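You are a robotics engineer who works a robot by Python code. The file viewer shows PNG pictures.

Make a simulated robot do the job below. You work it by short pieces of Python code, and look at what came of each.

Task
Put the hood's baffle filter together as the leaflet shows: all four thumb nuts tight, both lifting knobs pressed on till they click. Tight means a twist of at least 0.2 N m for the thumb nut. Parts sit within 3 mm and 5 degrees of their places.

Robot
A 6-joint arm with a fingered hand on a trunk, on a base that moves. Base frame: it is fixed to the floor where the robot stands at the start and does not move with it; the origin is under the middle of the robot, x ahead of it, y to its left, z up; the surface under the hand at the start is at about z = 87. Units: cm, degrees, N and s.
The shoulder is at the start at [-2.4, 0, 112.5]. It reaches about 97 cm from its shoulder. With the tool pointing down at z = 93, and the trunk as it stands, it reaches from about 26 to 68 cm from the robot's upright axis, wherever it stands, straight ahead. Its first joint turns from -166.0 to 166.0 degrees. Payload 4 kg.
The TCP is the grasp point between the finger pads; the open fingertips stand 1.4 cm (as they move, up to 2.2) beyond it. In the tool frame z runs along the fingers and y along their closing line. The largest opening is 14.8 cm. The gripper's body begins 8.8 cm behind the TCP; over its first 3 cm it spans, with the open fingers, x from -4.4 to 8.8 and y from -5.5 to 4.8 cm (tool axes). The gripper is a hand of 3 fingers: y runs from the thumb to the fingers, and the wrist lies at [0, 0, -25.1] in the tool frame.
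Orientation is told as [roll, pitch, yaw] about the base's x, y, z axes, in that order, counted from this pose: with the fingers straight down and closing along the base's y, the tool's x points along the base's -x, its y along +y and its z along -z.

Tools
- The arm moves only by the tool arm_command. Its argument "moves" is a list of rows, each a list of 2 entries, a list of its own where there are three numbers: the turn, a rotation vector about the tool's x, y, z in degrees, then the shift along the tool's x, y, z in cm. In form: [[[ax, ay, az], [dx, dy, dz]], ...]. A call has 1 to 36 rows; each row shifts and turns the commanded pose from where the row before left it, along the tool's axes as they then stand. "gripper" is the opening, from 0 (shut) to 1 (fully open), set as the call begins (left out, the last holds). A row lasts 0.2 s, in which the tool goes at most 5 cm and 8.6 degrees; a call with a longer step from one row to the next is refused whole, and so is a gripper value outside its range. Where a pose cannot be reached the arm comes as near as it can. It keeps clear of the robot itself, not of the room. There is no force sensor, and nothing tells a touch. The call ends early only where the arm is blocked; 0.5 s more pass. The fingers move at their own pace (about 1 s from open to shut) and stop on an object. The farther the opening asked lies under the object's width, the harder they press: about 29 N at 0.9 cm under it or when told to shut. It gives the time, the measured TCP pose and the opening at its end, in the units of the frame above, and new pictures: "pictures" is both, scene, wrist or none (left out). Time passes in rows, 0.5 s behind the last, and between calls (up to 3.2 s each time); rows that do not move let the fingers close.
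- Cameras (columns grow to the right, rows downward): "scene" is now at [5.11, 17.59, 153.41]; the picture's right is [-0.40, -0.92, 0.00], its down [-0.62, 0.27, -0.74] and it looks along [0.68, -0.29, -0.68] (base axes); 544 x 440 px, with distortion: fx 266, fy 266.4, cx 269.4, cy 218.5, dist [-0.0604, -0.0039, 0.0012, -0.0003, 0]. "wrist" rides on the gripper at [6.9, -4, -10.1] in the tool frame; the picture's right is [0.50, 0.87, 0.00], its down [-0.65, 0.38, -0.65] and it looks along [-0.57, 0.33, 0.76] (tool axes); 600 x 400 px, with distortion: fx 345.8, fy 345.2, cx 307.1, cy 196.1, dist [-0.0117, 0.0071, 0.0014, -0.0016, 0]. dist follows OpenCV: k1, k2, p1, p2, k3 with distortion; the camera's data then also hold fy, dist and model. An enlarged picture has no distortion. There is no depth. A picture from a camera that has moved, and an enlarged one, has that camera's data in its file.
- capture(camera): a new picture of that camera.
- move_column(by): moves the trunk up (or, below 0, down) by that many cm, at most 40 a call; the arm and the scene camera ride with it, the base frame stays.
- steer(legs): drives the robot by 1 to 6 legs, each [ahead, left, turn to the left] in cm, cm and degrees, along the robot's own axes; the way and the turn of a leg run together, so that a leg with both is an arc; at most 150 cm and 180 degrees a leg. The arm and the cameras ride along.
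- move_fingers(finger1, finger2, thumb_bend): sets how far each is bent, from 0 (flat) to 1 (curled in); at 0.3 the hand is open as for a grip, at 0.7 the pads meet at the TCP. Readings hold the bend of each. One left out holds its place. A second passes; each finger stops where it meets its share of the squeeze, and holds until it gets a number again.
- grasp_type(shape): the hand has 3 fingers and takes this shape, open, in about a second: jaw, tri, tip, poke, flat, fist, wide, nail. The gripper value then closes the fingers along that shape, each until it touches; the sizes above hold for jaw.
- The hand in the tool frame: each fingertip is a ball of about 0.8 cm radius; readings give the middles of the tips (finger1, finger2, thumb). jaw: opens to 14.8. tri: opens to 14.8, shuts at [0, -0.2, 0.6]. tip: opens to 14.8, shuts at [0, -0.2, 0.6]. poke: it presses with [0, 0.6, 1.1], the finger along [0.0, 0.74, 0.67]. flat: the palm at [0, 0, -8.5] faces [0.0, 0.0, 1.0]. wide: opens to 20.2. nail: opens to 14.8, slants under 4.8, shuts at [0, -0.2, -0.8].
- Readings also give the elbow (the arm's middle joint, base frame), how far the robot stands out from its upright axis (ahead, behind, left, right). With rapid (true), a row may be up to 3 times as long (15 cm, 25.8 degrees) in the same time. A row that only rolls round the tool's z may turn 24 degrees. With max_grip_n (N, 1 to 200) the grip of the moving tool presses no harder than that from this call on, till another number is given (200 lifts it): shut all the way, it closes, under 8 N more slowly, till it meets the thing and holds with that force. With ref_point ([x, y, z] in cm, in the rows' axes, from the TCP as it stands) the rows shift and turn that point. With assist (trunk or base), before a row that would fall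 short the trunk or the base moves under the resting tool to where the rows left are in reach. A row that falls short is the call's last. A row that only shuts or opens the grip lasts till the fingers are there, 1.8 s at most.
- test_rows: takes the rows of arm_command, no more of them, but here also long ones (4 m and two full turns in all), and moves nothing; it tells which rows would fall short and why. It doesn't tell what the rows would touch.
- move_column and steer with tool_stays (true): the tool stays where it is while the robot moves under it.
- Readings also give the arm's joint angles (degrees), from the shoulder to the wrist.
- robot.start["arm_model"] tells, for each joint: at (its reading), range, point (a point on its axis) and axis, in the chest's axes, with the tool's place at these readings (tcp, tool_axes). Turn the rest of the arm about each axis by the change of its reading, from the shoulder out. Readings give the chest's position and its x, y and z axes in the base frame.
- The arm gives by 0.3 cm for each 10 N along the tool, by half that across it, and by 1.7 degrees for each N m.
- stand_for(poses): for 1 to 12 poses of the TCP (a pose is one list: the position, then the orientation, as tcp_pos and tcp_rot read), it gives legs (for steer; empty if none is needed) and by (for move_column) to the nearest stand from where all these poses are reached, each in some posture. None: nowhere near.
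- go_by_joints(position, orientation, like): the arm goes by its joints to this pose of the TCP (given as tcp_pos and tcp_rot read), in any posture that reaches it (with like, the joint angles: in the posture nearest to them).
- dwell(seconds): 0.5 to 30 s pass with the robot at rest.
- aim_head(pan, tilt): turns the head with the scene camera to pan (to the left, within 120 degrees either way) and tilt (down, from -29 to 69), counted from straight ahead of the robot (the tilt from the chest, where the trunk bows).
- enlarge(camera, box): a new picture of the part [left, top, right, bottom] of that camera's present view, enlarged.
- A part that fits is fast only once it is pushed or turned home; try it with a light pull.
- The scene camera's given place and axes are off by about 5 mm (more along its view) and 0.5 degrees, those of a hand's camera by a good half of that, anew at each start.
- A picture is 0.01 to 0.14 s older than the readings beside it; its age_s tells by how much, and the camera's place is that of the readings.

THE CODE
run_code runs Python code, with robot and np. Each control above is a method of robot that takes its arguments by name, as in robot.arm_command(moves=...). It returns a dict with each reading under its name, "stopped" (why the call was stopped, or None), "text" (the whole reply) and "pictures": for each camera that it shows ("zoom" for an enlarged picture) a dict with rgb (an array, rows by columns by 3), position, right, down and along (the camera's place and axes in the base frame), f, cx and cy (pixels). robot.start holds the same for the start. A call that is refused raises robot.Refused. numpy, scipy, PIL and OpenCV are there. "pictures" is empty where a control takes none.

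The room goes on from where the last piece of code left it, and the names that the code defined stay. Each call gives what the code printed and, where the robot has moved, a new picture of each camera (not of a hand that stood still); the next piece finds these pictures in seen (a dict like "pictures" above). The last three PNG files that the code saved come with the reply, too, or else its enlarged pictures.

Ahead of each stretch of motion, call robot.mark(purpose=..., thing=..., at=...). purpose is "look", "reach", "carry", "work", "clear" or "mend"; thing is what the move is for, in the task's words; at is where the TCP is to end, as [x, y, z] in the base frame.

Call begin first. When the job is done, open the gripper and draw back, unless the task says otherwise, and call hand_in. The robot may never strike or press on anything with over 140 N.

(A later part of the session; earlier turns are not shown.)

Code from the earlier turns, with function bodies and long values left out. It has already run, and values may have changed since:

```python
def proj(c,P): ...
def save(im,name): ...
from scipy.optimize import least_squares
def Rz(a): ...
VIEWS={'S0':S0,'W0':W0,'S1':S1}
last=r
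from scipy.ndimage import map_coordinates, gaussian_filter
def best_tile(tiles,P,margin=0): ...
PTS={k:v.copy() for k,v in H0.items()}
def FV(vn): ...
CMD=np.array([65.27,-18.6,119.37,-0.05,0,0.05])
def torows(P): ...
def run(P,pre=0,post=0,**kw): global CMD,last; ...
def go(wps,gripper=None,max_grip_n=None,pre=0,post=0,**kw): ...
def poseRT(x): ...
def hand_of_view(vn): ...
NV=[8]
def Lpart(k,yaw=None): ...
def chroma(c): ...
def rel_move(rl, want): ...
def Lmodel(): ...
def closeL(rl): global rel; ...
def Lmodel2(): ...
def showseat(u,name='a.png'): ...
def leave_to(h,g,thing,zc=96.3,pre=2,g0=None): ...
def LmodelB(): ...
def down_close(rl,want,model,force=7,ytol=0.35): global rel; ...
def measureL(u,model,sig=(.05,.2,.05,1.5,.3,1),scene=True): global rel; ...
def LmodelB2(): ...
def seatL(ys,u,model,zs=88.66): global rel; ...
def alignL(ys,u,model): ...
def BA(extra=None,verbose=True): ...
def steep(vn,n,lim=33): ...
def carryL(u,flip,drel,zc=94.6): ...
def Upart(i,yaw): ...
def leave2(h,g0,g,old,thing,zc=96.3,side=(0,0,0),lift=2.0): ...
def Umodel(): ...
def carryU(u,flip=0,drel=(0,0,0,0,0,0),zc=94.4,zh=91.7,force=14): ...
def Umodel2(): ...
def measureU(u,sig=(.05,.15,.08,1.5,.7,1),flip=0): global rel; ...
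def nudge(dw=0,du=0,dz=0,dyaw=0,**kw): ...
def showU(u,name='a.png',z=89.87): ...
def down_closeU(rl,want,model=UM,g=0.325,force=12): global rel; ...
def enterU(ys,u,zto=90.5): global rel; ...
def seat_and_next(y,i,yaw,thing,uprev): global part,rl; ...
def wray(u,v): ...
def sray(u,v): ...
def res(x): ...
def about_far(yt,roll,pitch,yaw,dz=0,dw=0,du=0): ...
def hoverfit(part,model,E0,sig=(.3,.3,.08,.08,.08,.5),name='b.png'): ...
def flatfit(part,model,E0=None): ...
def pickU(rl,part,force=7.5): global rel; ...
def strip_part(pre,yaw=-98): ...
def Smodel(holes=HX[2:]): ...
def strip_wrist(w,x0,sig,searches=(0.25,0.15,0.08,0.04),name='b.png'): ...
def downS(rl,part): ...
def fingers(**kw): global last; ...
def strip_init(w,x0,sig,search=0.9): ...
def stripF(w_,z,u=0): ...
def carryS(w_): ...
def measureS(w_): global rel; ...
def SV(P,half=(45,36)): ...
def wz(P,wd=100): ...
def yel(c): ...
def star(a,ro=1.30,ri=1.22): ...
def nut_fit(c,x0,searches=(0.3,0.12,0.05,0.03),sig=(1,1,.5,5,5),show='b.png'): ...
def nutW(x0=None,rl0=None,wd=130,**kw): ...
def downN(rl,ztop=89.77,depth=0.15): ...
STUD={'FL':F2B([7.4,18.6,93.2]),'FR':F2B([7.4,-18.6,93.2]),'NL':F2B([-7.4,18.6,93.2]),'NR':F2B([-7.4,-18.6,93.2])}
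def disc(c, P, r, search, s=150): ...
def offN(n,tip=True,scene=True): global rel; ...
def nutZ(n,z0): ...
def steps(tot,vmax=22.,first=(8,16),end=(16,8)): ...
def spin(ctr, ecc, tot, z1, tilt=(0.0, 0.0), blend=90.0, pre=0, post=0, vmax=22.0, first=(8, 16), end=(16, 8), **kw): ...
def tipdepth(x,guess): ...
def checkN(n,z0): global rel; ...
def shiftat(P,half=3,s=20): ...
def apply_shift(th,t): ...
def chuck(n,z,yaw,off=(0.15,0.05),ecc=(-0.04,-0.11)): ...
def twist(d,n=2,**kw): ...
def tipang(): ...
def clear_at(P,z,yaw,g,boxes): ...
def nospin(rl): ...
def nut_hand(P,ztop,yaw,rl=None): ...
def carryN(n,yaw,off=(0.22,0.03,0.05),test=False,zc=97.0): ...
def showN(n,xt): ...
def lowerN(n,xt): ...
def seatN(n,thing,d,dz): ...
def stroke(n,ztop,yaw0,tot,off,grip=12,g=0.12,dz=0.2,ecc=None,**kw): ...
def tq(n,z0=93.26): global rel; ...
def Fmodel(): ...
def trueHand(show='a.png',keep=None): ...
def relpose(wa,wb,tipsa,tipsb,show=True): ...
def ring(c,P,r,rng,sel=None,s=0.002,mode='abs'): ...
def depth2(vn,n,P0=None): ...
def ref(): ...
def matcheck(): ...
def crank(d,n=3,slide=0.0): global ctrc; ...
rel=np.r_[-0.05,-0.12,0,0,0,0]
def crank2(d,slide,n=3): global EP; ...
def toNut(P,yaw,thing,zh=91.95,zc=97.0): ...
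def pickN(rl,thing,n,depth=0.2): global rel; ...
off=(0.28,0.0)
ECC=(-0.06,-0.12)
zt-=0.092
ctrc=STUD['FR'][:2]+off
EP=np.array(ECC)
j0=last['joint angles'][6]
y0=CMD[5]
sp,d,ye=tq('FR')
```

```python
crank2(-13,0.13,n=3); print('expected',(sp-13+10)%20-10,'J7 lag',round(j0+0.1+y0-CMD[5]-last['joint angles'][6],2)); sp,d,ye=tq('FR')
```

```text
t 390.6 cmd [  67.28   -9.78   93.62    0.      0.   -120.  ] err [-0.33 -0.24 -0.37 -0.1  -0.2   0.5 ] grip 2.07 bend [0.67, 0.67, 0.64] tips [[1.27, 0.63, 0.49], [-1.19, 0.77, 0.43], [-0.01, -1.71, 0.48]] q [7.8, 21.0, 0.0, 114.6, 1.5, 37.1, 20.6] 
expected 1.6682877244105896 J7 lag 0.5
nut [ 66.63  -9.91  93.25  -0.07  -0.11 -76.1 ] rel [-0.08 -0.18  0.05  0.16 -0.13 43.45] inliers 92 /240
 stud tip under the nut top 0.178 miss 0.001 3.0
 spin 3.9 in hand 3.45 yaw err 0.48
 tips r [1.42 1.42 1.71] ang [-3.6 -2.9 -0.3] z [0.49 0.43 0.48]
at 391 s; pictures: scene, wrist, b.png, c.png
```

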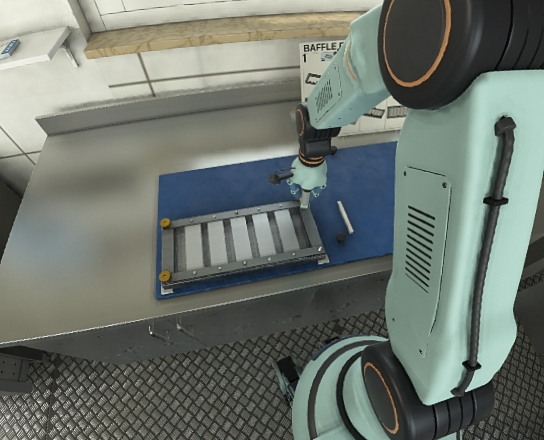

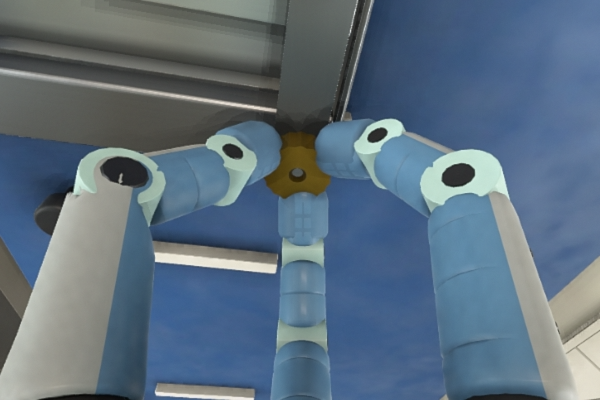

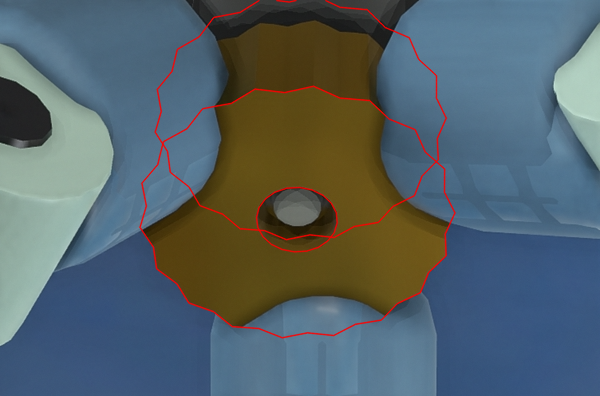

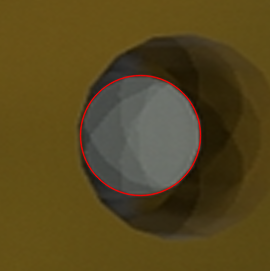

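```python
crank2(-5,0.04,n=2); print('expected',(sp-5+10)%20-10,'J7 lag',round(j0+0.1+y0-CMD[5]-last['joint angles'][6],2)); sp,d,ye=tq('FR')
robot.mark(purpose='clear',thing='third thumb nut',at=list(CMD[:3]+[0,0,2]))
run(np.array([CMD]),pre=1,gripper=0.27,max_grip_n=12); sp,d,ye=tq('FR'); depth2('W%d'%NV[0],'FR')
for nm,P in [('FL',np.r_[STUD['FL'][:2],93.26]),('NL',np.r_[STUD['NL'][:2],93.26])]:
    T=SV(P); c=best_tile(T,P); Q,s_,v=disc(c,P,0.333,0.4); print(' ',nm,(Q-P).round(2),round(s_,1))
T=SV(STUD['NR']); c=best_tile(T,STUD['NR']); Q,s_,v=disc(c,STUD['NR'],0.2,0.3); print('NR',(Q-STUD['NR']).round(2),s_); save(v,'a.png')
for yaw in (68,-30,-120,-264):
    P=np.array([CMD,np.r_[CMD[:2],97,0,0,CMD[5]],np.r_[STUD['NR'][:2],97,0,0,(CMD[5]+yaw)/2],np.r_[STUD['NR'][:2],93.5,0,0,yaw]]); print(yaw,robot.test_rows(moves=torows(P))['text'][:200])
```

```text
t 391.4 cmd [  67.31   -9.77   93.62    0.      0.   -125.  ] err [-0.36 -0.26 -0.36  0.1  -0.4   0.3 ] grip 2.06 bend [0.67, 0.67, 0.64] tips [[1.27, 0.63, 0.49], [-1.26, 0.75, 0.49], [-0.01, -1.71, 0.48]] q [7.8, 20.9, 0.0, 114.7, 1.3, 37.0, 26.0] 
expected -1.098015899355829 J7 lag 0.1
nut [  66.69   -9.78   93.35   -0.01   -0.09 -140.08] rel [ -0.08  -0.18   0.04  -0.04   0.17 -15.3 ] inliers 92 /240
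 stud tip under the nut top 0.177 miss 0.001 3.01
 spin -0.08 in hand 4.7 yaw err 0.26
 tips r [1.42 1.47 1.71] ang [-3.6 -0.8 -0.3] z [0.49 0.49 0.48]
t 393.2 cmd [  67.31   -9.77   93.62    0.      0.   -125.  ] err [-0.4  -0.09 -0.4   0.   -0.2  -0.1 ] grip 4.13 bend [0.6, 0.59, 0.59] tips [[2.41, 1.37, 0.48], [-2.4, 1.41, 0.48], [-0.02, -2.79, 0.7]] q [7.7, 20.8, 0.0, 114.8, 1.3, 36.9, 26.4] 
nut [  66.74   -9.72   93.19   -0.16   -0.   -139.36] rel [  0.    -0.09   0.01  -0.1    0.11 -14.4 ] inliers 234 /240
 stud tip under the nut top 0.186 miss 0.002 2.88
 spin 0.64 in hand 5.6 yaw err -0.03
 tips r [2.77 2.78 2.79] ang [-0.4 -0.4 -0.4] z [0.48 0.48 0.7 ]
W238 depth 0.191 inl 233 hole-outline [-0.    -0.001] res 0.0008 -0.0004 0.93 1.0 spin 0.66 yaw 235.0
  FL [0.01 0.05 0.  ] 2.3
  NL [0.01 0.06 0.  ] 2.8
NR [-0.01  0.08  0.  ] 2.5953090038663804
68 every row is in reach
fingertips at the last pose, as now bent (base frame): [[49.6, -9.5, 92.5], [51.4, -5.0, 92.6], [54.4, -8.8, 92.5]]
-30 every row is in reach
fingertips at the last pose, as now bent (base frame): [[50.4, -5.4, 92.5], [54.6, -7.8, 92.6], [50.4, -10.2, 92.5]]
-120 every row is in reach
fingertips at the last pose, as now bent (base frame): [[54.2, -6.4, 92.5], [51.8, -10.6, 92.6], [49.4, -6.4, 92.5]]
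-264 every row is in reach
fingertips at the last pose, as now bent (base frame): [[50.7, -10.3, 92.5], [50.2, -5.5, 92.6], [54.6, -7.5, 92.5]]
at 393 s; pictures: scene, wrist, b.png, c.png, a.png
```

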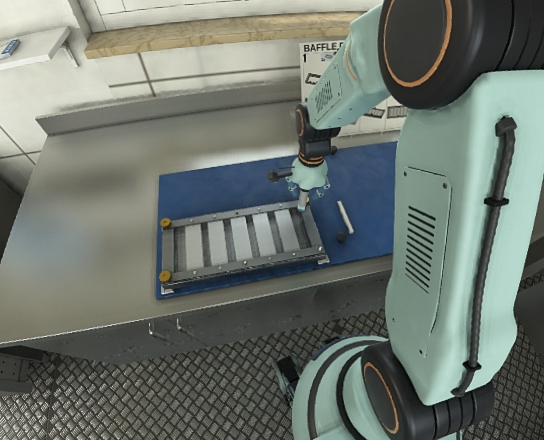

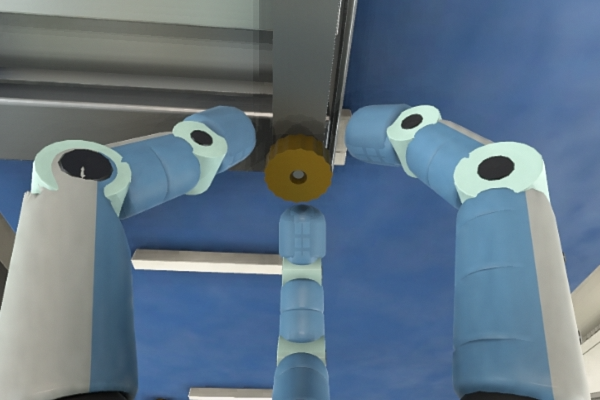

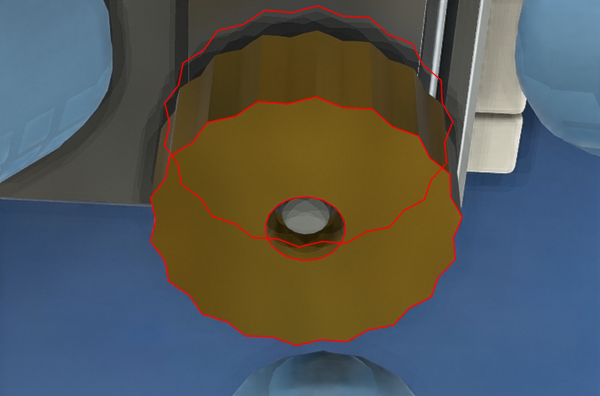

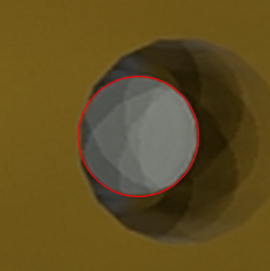

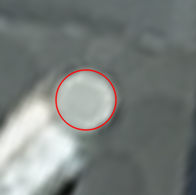

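```python
robot.mark(purpose='work',thing='third thumb nut',at=list(STUD['FR']+[0,0,0.25]))
ctrc=CMD[:2]+(Rz(CMD[5])@np.r_[rel[:2],0])[:2]; print(ctrc-STUD['FR'][:2]); EP=np.array([-0.08,-0.14])
go([np.r_[ctrc-(Rz(-118)@np.r_[EP,0])[:2],CMD[2],0,0,-118]],vmax=0.5,v0=0.4,v1=0.3)
run(np.array([CMD]),pre=1,gripper=0.095,max_grip_n=200); sp,d,ye=tq('FR'); j0=last['joint angles'][6]; y0=CMD[5]
crank2(-15,0.25,n=4); print('expected',(sp-15+10)%20-10,'J7 lag',round(j0+0.1+y0-CMD[5]-last['joint angles'][6],2)); sp,d,ye=tq('FR')
```

```text
[0.452 0.193]
t 393.8 cmd [  67.32   -9.85   93.62    0.      0.   -118.  ] err [-0.44 -0.12 -0.25 -0.1  -0.2   0.  ] grip 4.13 bend [0.6, 0.59, 0.59] tips [[2.41, 1.37, 0.48], [-2.4, 1.41, 0.48], [-0.02, -2.79, 0.7]] q [7.8, 20.8, 0.0, 114.9, 1.4, 36.8, 19.3] 
t 395.1 cmd [  67.32   -9.85   93.62    0.      0.   -118.  ] err [-0.4  -0.1  -0.29 -0.1  -0.2  -0.1 ] grip 2.09 bend [0.66, 0.66, 0.64] tips [[1.44, 0.92, 0.49], [-1.54, 0.86, 0.46], [-0.06, -1.91, 0.63]] q [7.8, 20.9, 0.0, 114.7, 1.4, 36.9, 19.4] 
nut [  66.76   -9.91   93.15    0.02   -0.05 -119.31] rel [-0.07 -0.14  0.05  0.05  0.14 -1.2 ] inliers 147 /240
 stud tip under the nut top 0.178 miss 0.0 3.16
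 spin 0.69 in hand -1.2 yaw err -0.1
 tips r [1.71 1.76 1.91] ang [ 2.6  0.8 -1.8] z [0.49 0.46 0.63]
t 396.4 cmd [  67.45   -9.69   93.62    0.      0.   -133.  ] err [-0.39 -0.41 -0.44  0.   -0.4   0.3 ] grip 2.1 bend [0.66, 0.66, 0.64] tips [[1.49, 0.55, 0.47], [-1.29, 1.11, 0.48], [-0.06, -1.91, 0.63]] q [7.7, 21.0, 0.0, 114.6, 1.3, 37.0, 34.2] 
expected 5.691911058333616 J7 lag 0.3
nut [  66.75   -9.81   93.22    0.02   -0.13 -160.25] rel [ -0.08  -0.15   0.06  -0.13   0.08 -27.52] inliers 128 /240
 stud tip under the nut top 0.176 miss 0.002 2.76
 spin -0.25 in hand -7.52 yaw err 0.29
 tips r [1.59 1.7  1.91] ang [ -9.7 -10.7  -1.8] z [0.47 0.48 0.63]
at 396 s; pictures: scene, wrist, b.png, c.png
```

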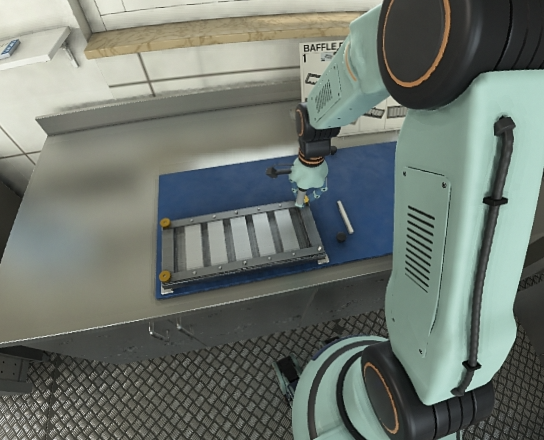

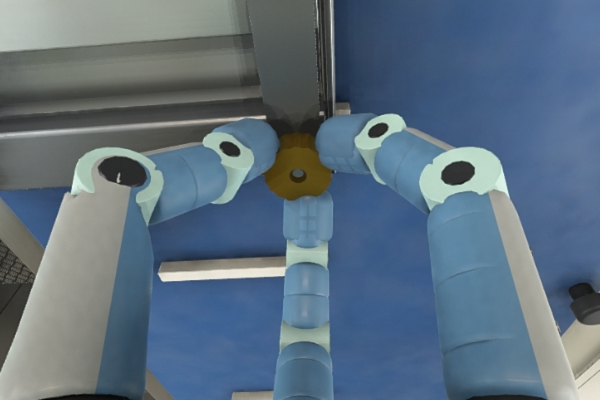

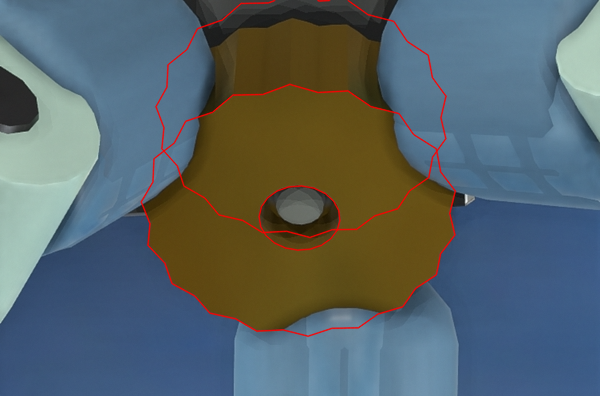

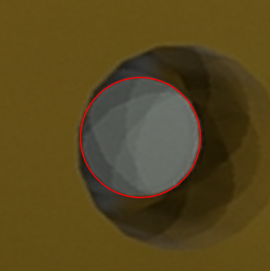

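```python
crank2(-5,0.25,n=3); print('expected',(sp-5+10)%20-10,'J7 lag',round(j0+0.3+y0-CMD[5]-last['joint angles'][6],2)); sp,d,ye=tq('FR'); r1=ref()
```

```text
t 397.5 cmd [  67.64   -9.54   93.62    0.      0.   -138.  ] err [-0.46 -0.33 -0.45 -0.3  -0.3   0.2 ] grip 2.05 bend [0.69, 0.66, 0.64] tips [[1.01, 0.59, 0.4], [-1.36, 0.77, 0.44], [0.04, -1.77, 0.48]] q [7.6, 21.3, 0.0, 114.0, 1.4, 37.4, 39.3] 
expected -5.245156997329843 J7 lag 0.4
nut [  66.8    -9.73   93.09   -0.07    0.04 -148.3 ] rel [  0.19  -0.21   0.06   0.03   0.16 -10.39] inliers 89 /240
 stud tip under the nut top 0.177 miss 0.0 2.71
 spin -8.3 in hand 9.61 yaw err 0.14
 tips r [1.17 1.56 1.77] ang [0.3 0.5 1.3] z [0.4  0.44 0.48]
at 397 s; pictures: scene, wrist, b.png, c.png
```

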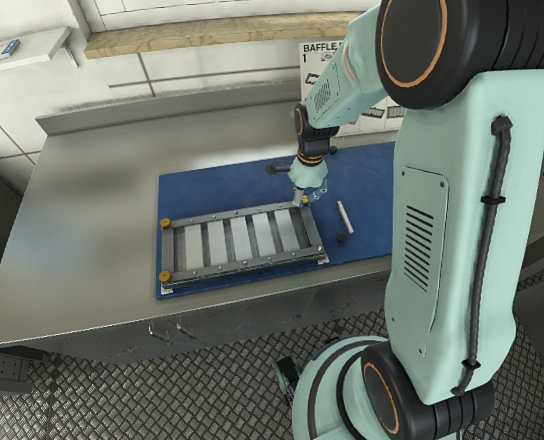

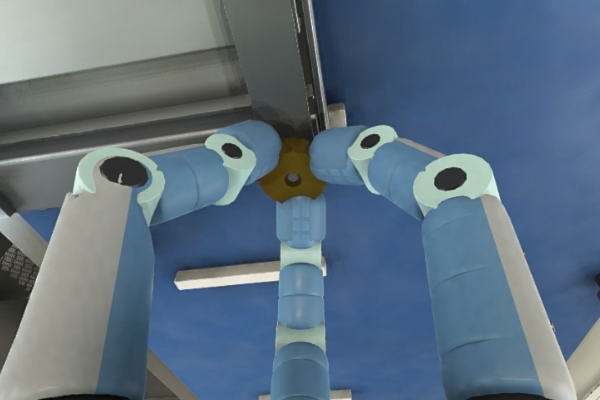

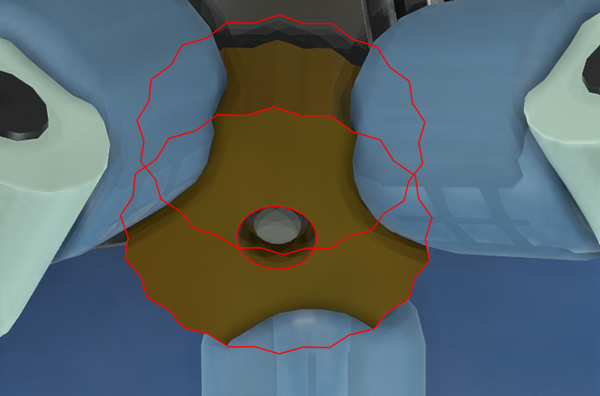

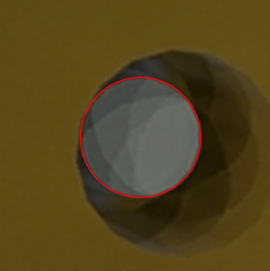

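```python
crank2(-11,-0.05,n=3); print('expected',(sp-11+10)%20-10,'J7 lag',round(j0+0.3+y0-CMD[5]-last['joint angles'][6],2)); sp,d,ye=tq('FR'); r1=ref()
robot.mark(purpose='clear',thing='third thumb nut',at=list(CMD[:3]+[0,0,2]))
run(np.array([CMD]),pre=1,gripper=0.29,max_grip_n=12); r2=ref(); relpose(r1[0],r2[0],r1[1],r2[1]); sp,d,ye=tq('FR'); depth2('W%d'%NV[0],'FR')
```

```text
t 398.6 cmd [  67.62   -9.65   93.62    0.      0.   -149.  ] err [-0.21 -0.22 -0.35  0.1  -0.3   0.2 ] grip 1.99 bend [0.7, 0.65, 0.64] tips [[0.92, 0.58, 0.43], [-1.58, 0.91, 0.5], [0.04, -1.77, 0.48]] q [7.5, 21.4, 0.0, 113.8, 1.2, 37.5, 50.5] 
expected 0.6961330743525878 J7 lag 0.2
nut [  66.83   -9.76   93.2     0.08   -0.09 -250.77] rel [   0.43   -0.24    0.05   -0.2    -0.24 -101.93] inliers 95 /240
 stud tip under the nut top 0.176 miss 0.001 2.63
 spin 9.23 in hand -1.93 yaw err 0.18
 tips r [1.09 1.82 1.77] ang [2.2 0.1 1.3] z [0.43 0.5  0.48]
t 399.8 cmd [  67.62   -9.65   93.62    0.      0.   -149.  ] err [-0.37 -0.16 -0.38  0.   -0.3   0.1 ] grip 4.44 bend [0.59, 0.58, 0.58] tips [[2.45, 1.34, 0.59], [-2.65, 1.52, 0.57], [-0.07, -3.04, 0.58]] q [7.5, 21.2, 0.0, 114.0, 1.2, 37.5, 50.6] 
b rel a (base axes): shift [-0.165  0.061  0.072] turn [ 0.038  0.04  -0.152] sd [0.004 0.002 0.008 0.037 0.028 0.015] n [(14, 13), (17, 12), (0, 0)]
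nut [  66.71   -9.99   93.37    0.02   -0.12 -170.49] rel [  0.32  -0.1   -0.01  -0.12   0.14 -21.53] inliers 203 /240
 stud tip under the nut top 0.191 miss 0.001 2.47
 spin 9.51 in hand -1.53 yaw err 0.07
 tips r [2.79 3.05 3.04] ang [-1.3  0.2 -1.3] z [0.59 0.57 0.58]
W249 depth 0.1912 inl 203 hole-outline [-0.001 -0.002] res 0.0015 -0.0004 0.96 1.0 spin 9.51 yaw 211.0
at 400 s; pictures: scene, wrist, b.png, c.png
```

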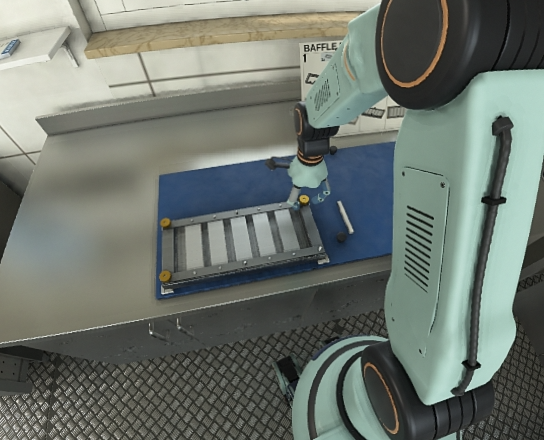

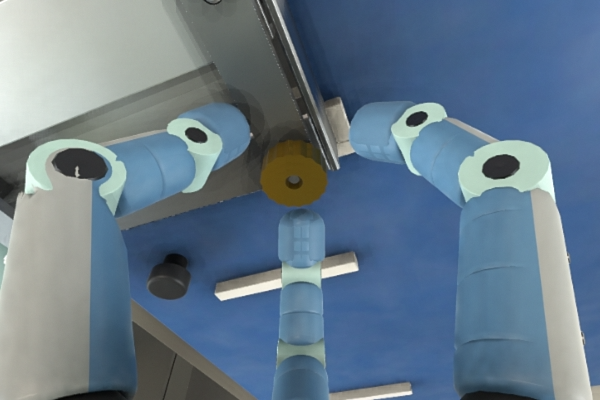

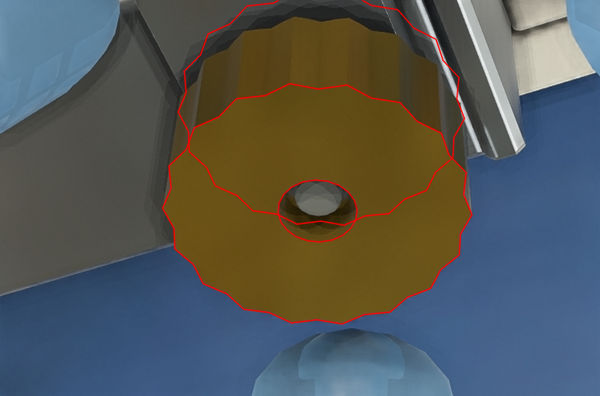

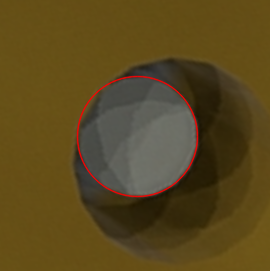

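```python
def absang(vn,n):
    c=FV(vn)[0]; hv=hand_of_view(vn); best=None
    for x0 in (np.r_[STUD[n][:2],93.25,0,0,0],np.r_[STUD[n][:2]+[-0.1,0.1],93.2,0,0,0],np.r_[hv[:2],93.2,0,0,0]):
        try: x,q=nut_fit(c,x0,show=None)
        except Exception: continue
        if best is None or q>best[1]: best=(x,q)
        if q>85: break
    x,q=best; R,t=poseRT(x); g=gaussian_filter(c['rgb'].astype(float),(0.7,0.7,0)); ang=np.radians(np.arange(0,360,1.)); rad=0.332+np.arange(-0.03,0.03,0.0015); re=[];W=[]
    for a in ang:
        uv=proj(c,t+rad[:,None]*[np.cos(a),np.sin(a),0]); p=np.array([map_coordinates(g[...,k],[uv[:,1],uv[:,0]],order=1) for k in range(3)]); d=np.linalg.norm(np.gradient(p,axis=1),axis=0); w=np.clip(d-0.5*d.max(),0,None)+1e-9
        re.append((w*rad).sum()/w.sum()); W.append(d.max())
    re=np.array(re); W=np.clip(np.array(W)/np.median(W),0,1)**2; hp=np.clip(re-gaussian_filter(re,9,mode='wrap'),-0.006,0.006)
    H=np.array([(W*hp*np.exp(1j*k*ang)).sum()/W.sum()*2 for k in range(8,40)]); k=8+np.abs(H).argmax()
    return x[5]%20,k,np.degrees(np.angle(H[k-8]))/k%(360/k),np.abs(H[k-8]),q
for k in range(232,NV[0]+1):
    vn='W%d'%k
    if vn in VIEWS and len(VIEWS[vn])==1: print(vn,np.round(absang(vn,'FR'),4),end=' | '); depth2(vn,'FR')
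```

```text
W232 [  9.731  16.      2.65    0.002 159.   ] | W232 depth 0.2274 inl 159 hole-outline [-0.001  0.001] res 0.0015 -0.0003 0.97 1.0 spin 9.73 yaw 96.0
W233 [  9.845  16.      2.493   0.002 240.   ] | W233 depth 0.2265 inl 240 hole-outline [0.001 0.   ] res 0.0016 -0.0002 0.98 1.0 spin 9.85 yaw 60.0
W234 [ 13.166  16.      0.611   0.003 135.   ] | W234 depth 0.1889 inl 135 hole-outline [ 0.    -0.002] res 0.0011 -0.0002 0.95 1.0 spin -6.83 yaw 275.0
W235 [ 14.661  16.      3.172   0.002 110.   ] | W235 depth 0.1847 inl 110 hole-outline [ 0.001 -0.002] res 0.0007 -0.0001 0.9 1.0 spin -5.34 yaw 253.0
W236 [ 3.904 16.    14.247  0.002 92.   ] | W236 depth 0.1802 inl 92 hole-outline [ 0.    -0.002] res 0.001 -0.0 0.91 1.0 spin 3.9 yaw 240.0
W237 [19.873 16.     9.404  0.002 91.   ] | W237 depth 0.1802 inl 91 hole-outline [-0.    -0.003] res 0.0014 -0.0001 0.96 1.0 spin -0.13 yaw 235.0
W238 [  0.661  12.      8.089   0.002 233.   ] | W238 depth 0.191 inl 233 hole-outline [-0.    -0.001] res 0.0008 -0.0004 0.93 1.0 spin 0.66 yaw 235.0
W242 [  0.692  16.     12.337   0.003 147.   ] | W242 depth 0.1789 inl 147 hole-outline [ 0.001 -0.002] res 0.0012 0.0001 0.92 1.0 spin 0.69 yaw 242.0
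W243 [ 19.769  16.     14.937   0.002 128.   ] | W243 depth 0.1806 inl 128 hole-outline [-0.002 -0.003] res 0.0014 -0.0 0.92 1.0 spin -0.23 yaw 227.0
W244 [11.665 12.    25.908  0.001 90.   ] | W244 depth 0.1862 inl 46 hole-outline [0.004 0.023] res 0.0 -0.0016 0.42 0.63 spin 6.68 yaw 222.0
W246 [ 9.312 16.     1.189  0.003 96.   ] | W246 depth 0.1905 inl 59 hole-outline [-0.009  0.014] res -0.004 0.0014 0.39 0.68 spin 3.44 yaw 211.0
W249 [  9.514  16.      2.512   0.002 203.   ] | W249 depth 0.1912 inl 203 hole-outline [-0.001 -0.002] res 0.0015 -0.0004 0.96 1.0 spin 9.51 yaw 211.0
at 400 s; pictures: none, as the robot has not moved
```

```python
def holephase(vn,n):
    c=FV(vn)[0]; hv=hand_of_view(vn); best=None
    for x0 in (np.r_[hv[:2],93.2,0,0,0],np.r_[STUD[n][:2],93.25,0,0,0],np.r_[STUD[n][:2]+[-0.1,0.1],93.2,0,0,0]):
        try: x,q=nut_fit(c,x0,show=None)
        except Exception: continue
        if best is None or q>best[1]: best=(x,q)
        if q>85: break
    x,q=best; R,t=poseRT(x); g=gaussian_filter(c['rgb'].astype(float)[...,:2].sum(2),0.6); ang=np.radians(np.arange(0,360,0.75)); rad=0.333+np.arange(-0.025,0.025,0.001); re=[];W=[]
    for a in ang:
        uv=proj(c,t+rad[:,None]*[np.cos(a),np.sin(a),0]); p=map_coordinates(g,[uv[:,1],uv[:,0]],order=1); lo,hi=p[:8].mean(),p[-8:].mean()
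        re.append(rad[-1]-np.clip((p-lo)/(hi-lo+1e-6),-0.2,1.2).sum()*0.001); W.append(abs(hi-lo))
    re=np.array(re); W=np.array(W); ok=W>0.45*np.percentile(W,75)
    A=np.c_[np.ones_like(ang),*[f(k*ang) for k in (1,2,3,4,16) for f in (np.cos,np.sin)]]
    s=least_squares(lambda p:((A@p-re)*np.sqrt(W/W.max()))[ok],np.r_[0.333,np.zeros(10)],loss='cauchy',f_scale=0.0012); p=s.x
    return x[5]%20,np.degrees(np.arctan2(p[-1],p[-2]))/16%22.5,np.hypot(p[-1],p[-2]),q
def absolute(vn,n):
    r,h,amp,q=holephase(vn,n); cand=r+20*np.arange(9); e=(cand-h+11.25)%22.5-11.25; j=np.abs(e).argmin(); print(vn,'angle mod 180: %.1f'%cand[j],'misfit %.2f'%e[j],'amp %.4f'%amp,q); return cand[j]
for n,ks in (('FL',(125,127,133,140,142,144,146,148)),('NL',(169,171,172,173,174,175,176,180,185,194,210)),('FR',(232,233,234,235,236,237,238,242,243,249))):
    print(n)
    for k in ks: absolute('W%d'%k,n)
```

```text
FL
W125 angle mod 180: 62.7 misfit -0.34 amp 0.0026 174
W127 angle mod 180: 62.8 misfit -0.23 amp 0.0026 174
W133 angle mod 180: 29.3 misfit 1.23 amp 0.0024 240
W140 angle mod 180: 29.4 misfit 0.09 amp 0.0028 220
W142 angle mod 180: 29.5 misfit 0.37 amp 0.0033 154
W144 angle mod 180: 8.9 misfit 0.97 amp 0.0020 166
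W146 angle mod 180: 27.7 misfit 0.49 amp 0.0033 157
W148 angle mod 180: 28.4 misfit 0.12 amp 0.0024 240
NL
W169 angle mod 180: 124.9 misfit -0.20 amp 0.0030 172
W171 angle mod 180: 124.3 misfit -0.20 amp 0.0026 238
W172 angle mod 180: 15.5 misfit -0.10 amp 0.0022 178
W173 angle mod 180: 165.1 misfit -0.24 amp 0.0024 129
W174 angle mod 180: 137.8 misfit -0.80 amp 0.0020 128
W175 angle mod 180: 127.6 misfit -0.12 amp 0.0021 128
W176 angle mod 180: 167.8 misfit -0.76 amp 0.0011 123
W180 angle mod 180: 128.3 misfit 0.33 amp 0.0015 177
W185 angle mod 180: 128.3 misfit -0.13 amp 0.0023 171
W194 angle mod 180: 123.8 misfit 0.96 amp 0.0019 176
W210 angle mod 180: 113.9 misfit -0.25 amp 0.0019 195
FR
W232 angle mod 180: 69.8 misfit 0.02 amp 0.0025 159
W233 angle mod 180: 69.9 misfit -0.38 amp 0.0022 240
W234 angle mod 180: 113.2 misfit -0.16 amp 0.0024 135
W235 angle mod 180: 94.7 misfit 0.09 amp 0.0023 110
W236 angle mod 180: 83.9 misfit 0.13 amp 0.0017 92
W237 angle mod 180: 99.9 misfit -1.17 amp 0.0018 91
W238 angle mod 180: 80.6 misfit 0.98 amp 0.0018 233
W242 angle mod 180: 80.7 misfit -0.22 amp 0.0023 147
W243 angle mod 180: 59.8 misfit 0.45 amp 0.0017 128
W249 angle mod 180: 69.5 misfit -0.79 amp 0.0023 203
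at 400 s; pictures: none, as the robot has not moved
```

```python
STUD['NR']=STUD['NR']+[-0.01,0.08,0]
toNut(PTS['N4'],-15,'fourth thumb nut',zh=92.1)
rl,x=nutW(np.r_[PTS['N4'],0,0,0])
```

```text
t 404.3 cmd [ 47.03 -45.51  92.1    0.     0.   -15.  ] err [-0.41  0.02 -0.29  0.   -0.1  -0.1 ] grip 4.35 bend [0.58, 0.58, 0.58] tips [[2.52, 1.54, 0.65], [-2.66, 1.54, 0.59], [-0.06, -2.83, 0.56]] q [60.8, 29.6, 0.0, 108.5, 10.9, 38.7, -143.9] 
nut [ 46.77 -45.52  89.67  -0.09   0.01   6.68] rel [ 0.09 -0.   -2.02 -0.26  0.04 21.9 ] inliers 240 /240
at 404 s; pictures: scene, wrist, b.png
```

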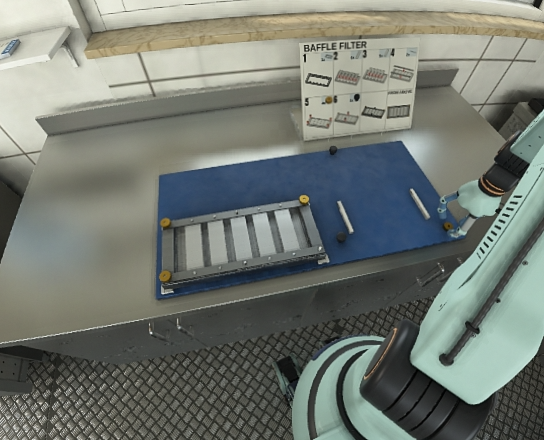

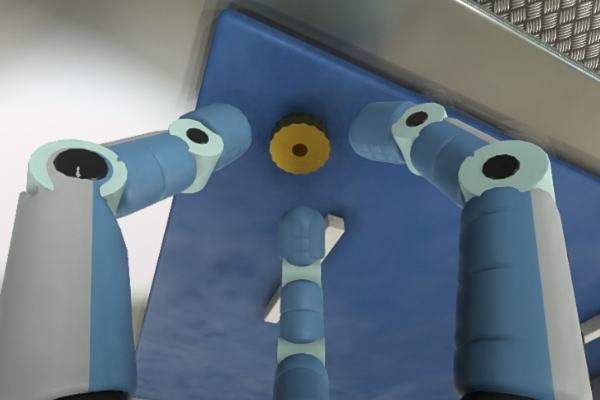

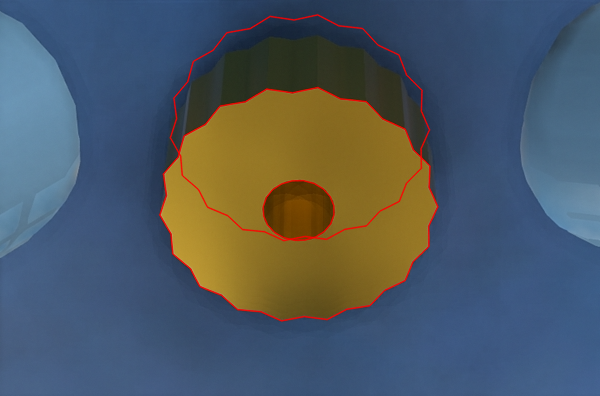

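```python
pickN(rl,'fourth thumb nut','NR',0.35)
assert np.abs(nospin(rel)[3:5]).max()<3
P=carryN('NR',69,off=(0.28,0.03,0.3),test=True); run(P)
xt,e=offN('NR',tip=False); showN('NR',xt)
```

```text
[ 0.167  0.044 -1.98   0.     0.     0.   ]
t 405.6 cmd [ 47.19 -45.46  90.12   0.     0.   -15.  ] err [-0.39 -0.01 -0.24  0.   -0.1  -0.2 ] grip 4.35 bend [0.58, 0.58, 0.58] tips [[2.52, 1.54, 0.65], [-2.66, 1.54, 0.59], [-0.06, -2.83, 0.56]] q [60.3, 31.8, 0.0, 108.7, 11.4, 36.3, -144.1] 
nut [ 46.68 -45.53  89.77  -0.    -0.09 -13.17] rel [-0.07 -0.07 -0.09 -0.16 -0.09  2.01] inliers 240 /240
t 406.5 cmd [ 47.19 -45.46  90.12   0.     0.   -15.  ] err [-0.39 -0.02 -0.27  0.   -0.1  -0.2 ] grip 2.53 bend [0.66, 0.65, 0.63] tips [[1.46, 0.88, 0.48], [-1.54, 0.9, 0.44], [-0.03, -1.77, 0.46]] q [60.3, 31.8, 0.0, 108.7, 11.4, 36.3, -144.1] 
t 407.4 cmd [ 47.19 -45.46  91.62   0.     0.   -15.  ] err [-0.29 -0.18 -0.32  0.   -0.1  -0.2 ] grip 2.42 bend [0.66, 0.65, 0.64] tips [[1.46, 0.88, 0.48], [-1.54, 0.9, 0.44], [-0.03, -1.77, 0.46]] q [60.6, 30.3, 0.0, 108.4, 11.0, 38.1, -143.8] 
nut [ 46.63 -45.68  91.31   1.54  -0.93   4.76] rel [-0.07 -0.1  -0.    1.45 -0.82 19.96] inliers 156 /240
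15 every row is in reach
fingertips at the last pose, as now bent (base frame): [[50.6, -8.6, 95.7], [51.8, -5.8, 95.8], [53.7, -8.2, 95.8]]
t 410.5 cmd [52.36 -7.48 96.55 -1.65  0.28 68.99] err [-0.39 -0.07 -0.42  0.05 -0.08 -0.29] grip 2.35 bend [0.66, 0.65, 0.64] tips [[1.48, 0.8, 0.48], [-1.54, 0.86, 0.43], [-0.03, -1.77, 0.46]] q [6.7, -0.3, 0.0, 142.9, 0.5, 28.3, -165.6] 
nut [51.92 -7.54 96.04 -0.74  0.31 69.1 ] rel [-0.05 -0.13 -0.04  1.07 -0.07  0.4 ] inliers 156 /240
 nut hole in scene view [0.11 0.04 0.  ] 0.334 53 0.004 True
 D [0.09 0.04 0.02] nut top-stud [-0.13  0.11  2.99] bottom-stud [-0.12  0.09  1.59] tilt [-0.584  0.55 ]
at 410 s; pictures: scene, wrist, b.png, a.png, c.png
```

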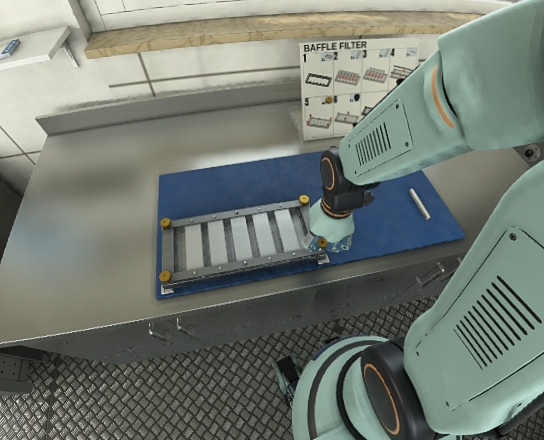

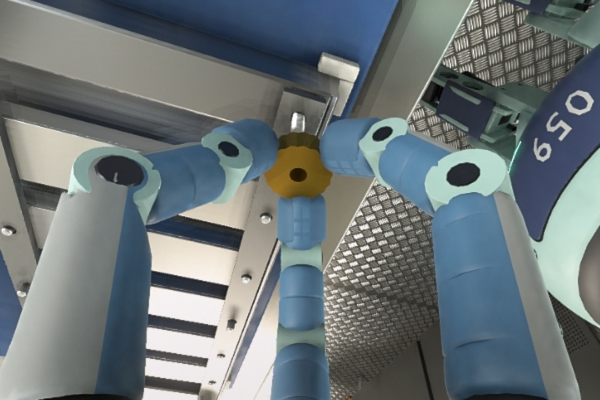

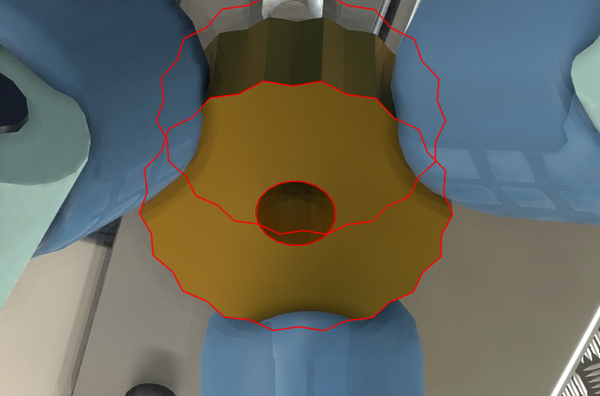

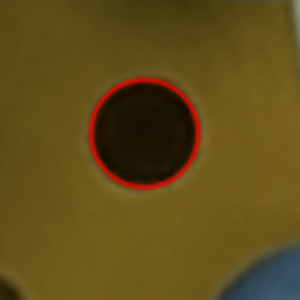

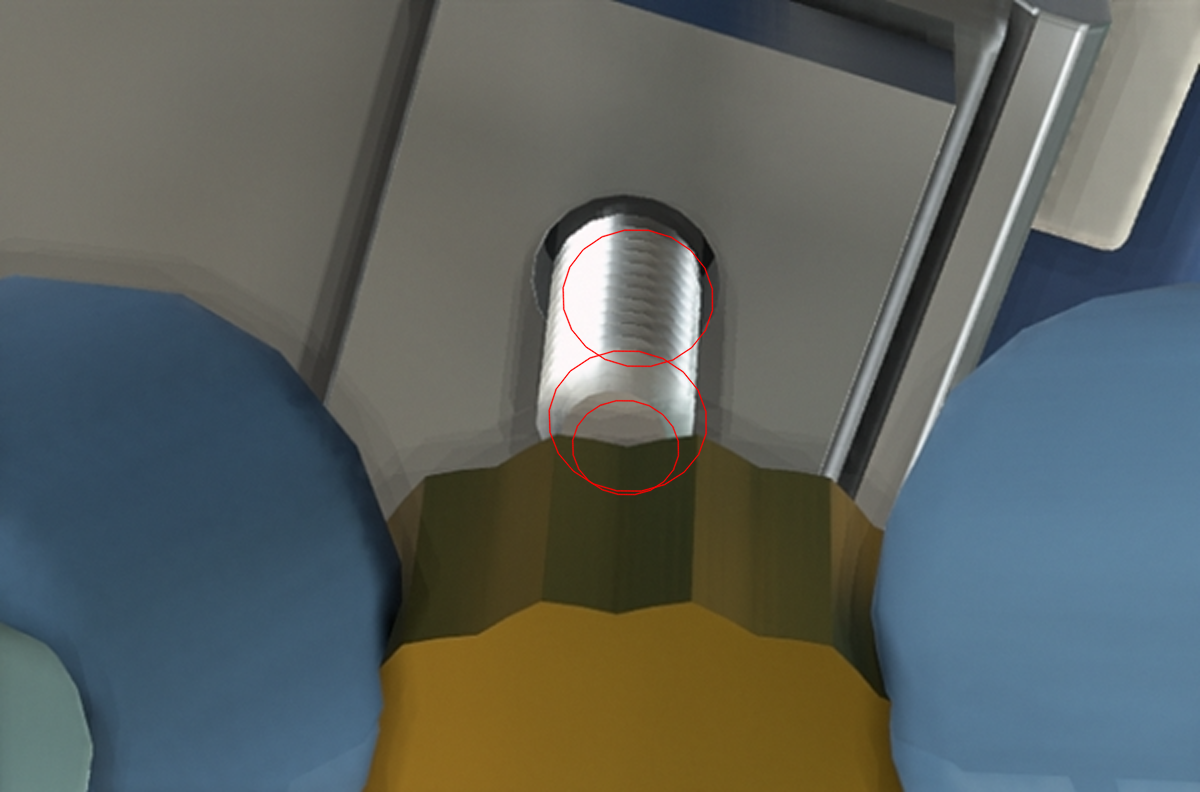

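```python
xt[:3]+=[-0.03,0.02,0.04]
xt,e=lowerN('NR',xt); showN('NR',xt)
```

```text
[ 0.168 -0.13  -1.431  0.741 -0.304 -0.   ]
t 411.5 cmd [52.52 -7.61 95.12 -0.9  -0.03 68.99] err [-0.3  -0.04 -0.42 -0.3   0.23 -0.39] grip 2.35 bend [0.66, 0.65, 0.64] tips [[1.48, 0.8, 0.48], [-1.54, 0.86, 0.43], [-0.03, -1.77, 0.46]] q [7.1, 2.3, 0.0, 142.7, 1.0, 26.3, -166.5] 
nut [52.16 -7.59 94.76 -0.26  0.11 49.11] rel [ -0.06  -0.13  -0.04   1.03   0.29 -19.62] inliers 153 /240
 nut hole in scene view [ 0.06 -0.05  0.  ] 0.33 55 0.003 True
 D [ 0.04 -0.04  0.03] nut top-stud [ 0.06 -0.02  1.73] bottom-stud [ 0.06 -0.03  0.33] tilt [-0.126  0.252]
at 411 s; pictures: scene, wrist, b.png, a.png, c.png
```

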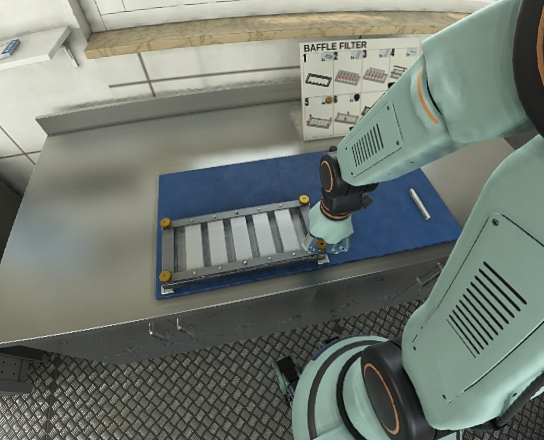

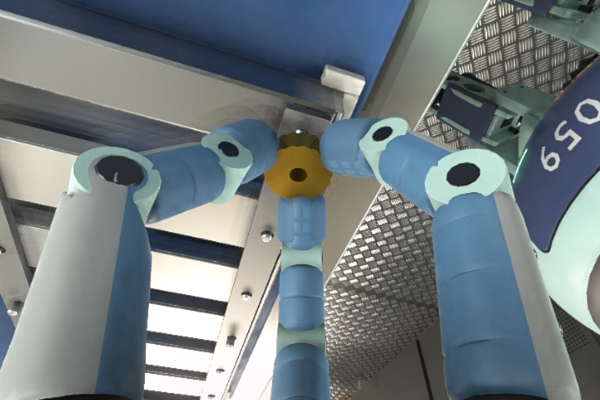

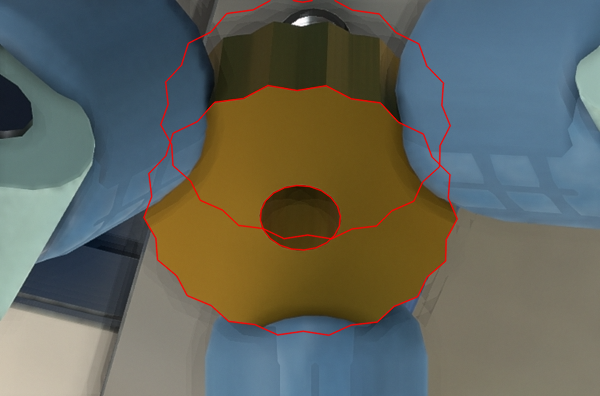

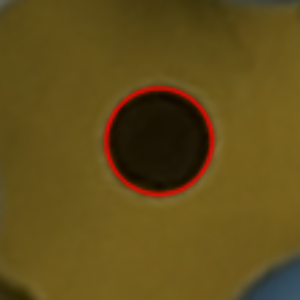

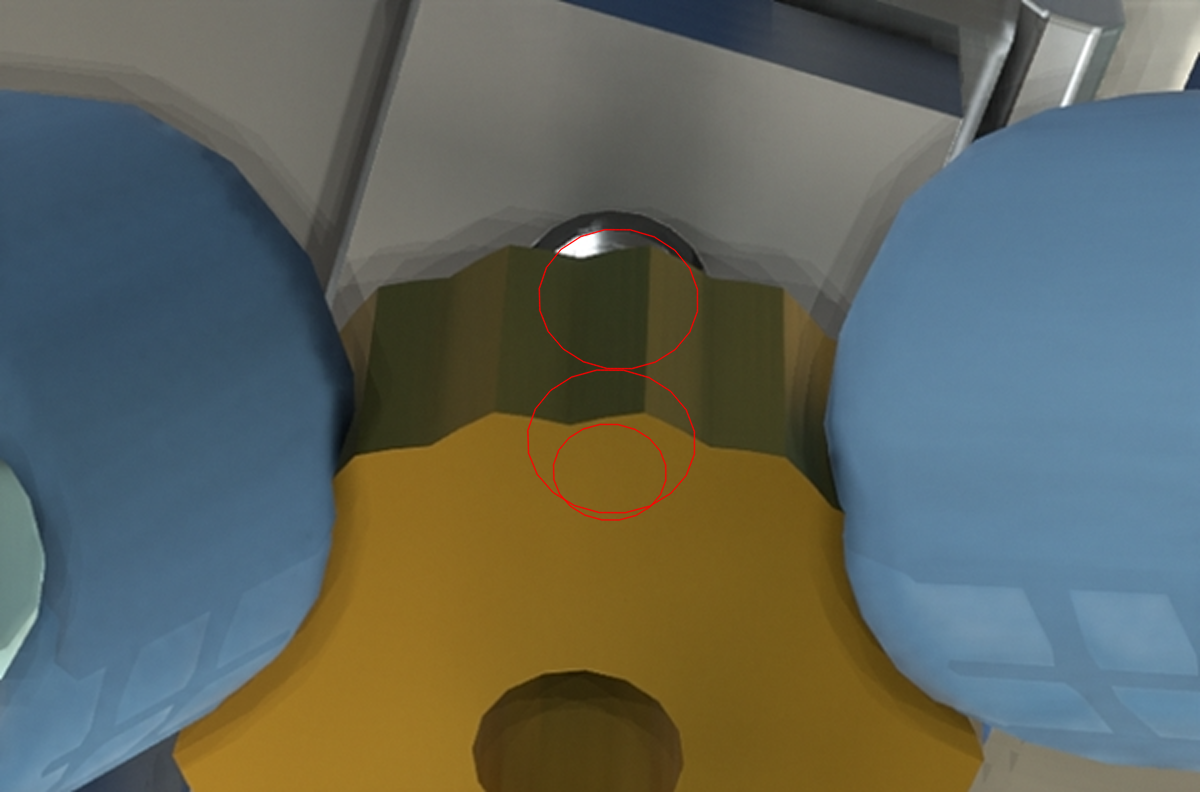

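```python
sp,z=seatN('NR','fourth thumb nut',(-0.05,0.02),-1.3)
print('off',(CMD[:2]-(STUD['NR'][:2]-(Rz(CMD[5])@np.r_[rel[:2],0])[:2])).round(2))
off=(0.25,-0.05)
P=spin(STUD['NR'][:2]+off,(-0.06,-0.13),-334,CMD[2]-0.1,blend=120); r=robot.test_rows(moves=torows(P)); print(r['text'])
```

```text
t 413.4 cmd [52.47 -7.59 93.82 -0.9  -0.03 68.99] err [-0.41 -0.1  -0.18 -0.3   0.23 -0.39] grip 2.27 bend [0.66, 0.66, 0.64] tips [[1.48, 0.8, 0.48], [-1.37, 0.79, 0.36], [-0.1, -1.67, 0.52]] q [6.9, 4.2, 0.0, 143.3, 0.9, 23.8, -166.2] 
nut [52.15 -7.51 93.68 -0.02  0.01 68.28] rel [-0.04 -0.21  0.01  1.27 -0.3  -0.42] inliers 138 /240
 nut spin mod 20 8.28  in hand -0.42 yaw err -0.3
 scene: nut top z 93.72 side [0.01 0.01] R 0.332 52 0.004 | still to go 0.55
off [ 0.52 -0.1 ]
every row is in reach
fingertips at the last pose, as now bent (base frame): [[51.3, -9.2, 92.9], [51.0, -6.3, 93.0], [53.6, -7.5, 92.9]]
at 413 s; pictures: scene, wrist, b.png, a.png
```

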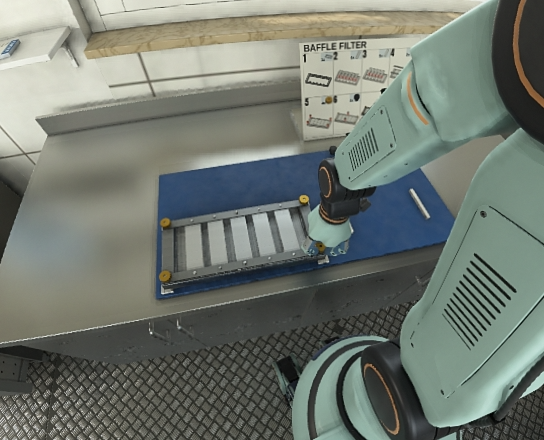

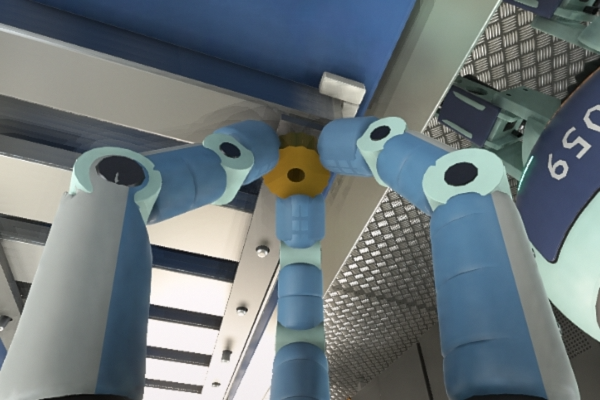

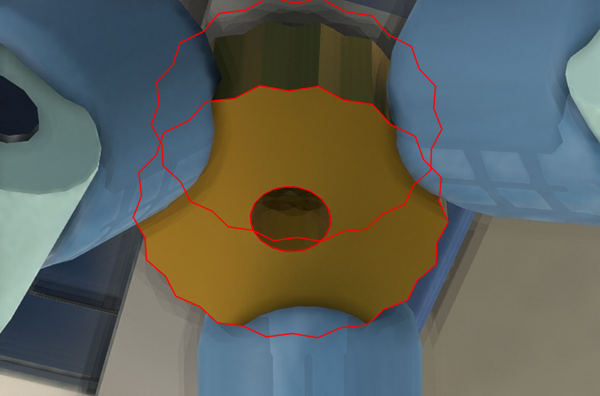

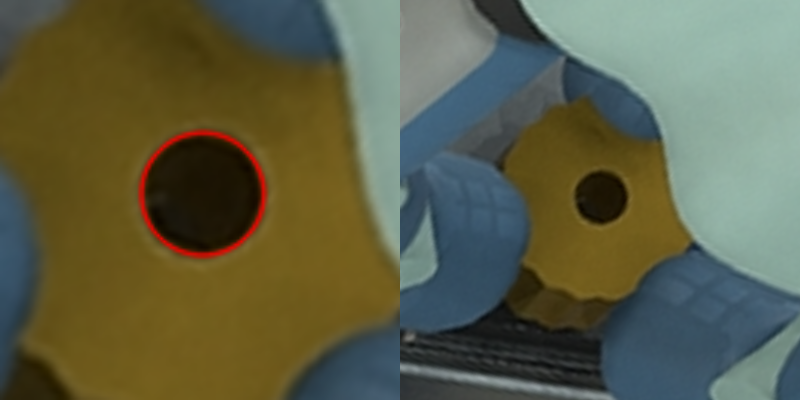

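```python
off=(0.42,-0.05)
P=spin(STUD['NR'][:2]+off,(-0.05,-0.16),-334,CMD[2]-0.02,blend=120)
run(P,rapid=True); print('expected',(sp-334+10)%20-10); z0=z; sp,z=checkN('NR',z-0.09); print('off',(CMD[:2]-(STUD['NR'][:2]-(Rz(CMD[5])@np.r_[rel[:2],0])[:2])).round(2))
```

```text
t 417.2 cmd [  52.4    -7.62   93.8    -0.      0.   -265.01] err [-0.32 -0.08 -0.18 -0.1   0.   -0.29] grip 2.28 bend [0.66, 0.66, 0.64] tips [[1.36, 0.68, 0.49], [-1.45, 0.68, 0.4], [0.0, -1.85, 0.53]] q [7.6, 4.7, 0.0, 142.7, 2.3, 25.0, 165.8] 
expected -5.718825009838838
nut [52.1  -7.57 93.6  -0.02 -0.05 94.83] rel [-0.01 -0.24 -0.    0.09 -0.23  0.19] inliers 136 /240
 nut spin mod 20 -5.17  in hand 0.19 yaw err -0.34
 scene: nut top z 94.5 side [-0.04 -0.04] R 0.337 40 0.054 | still to go 1.33
off [ 0.5  -0.01]
at 417 s; pictures: scene, wrist, b.png, a.png
```

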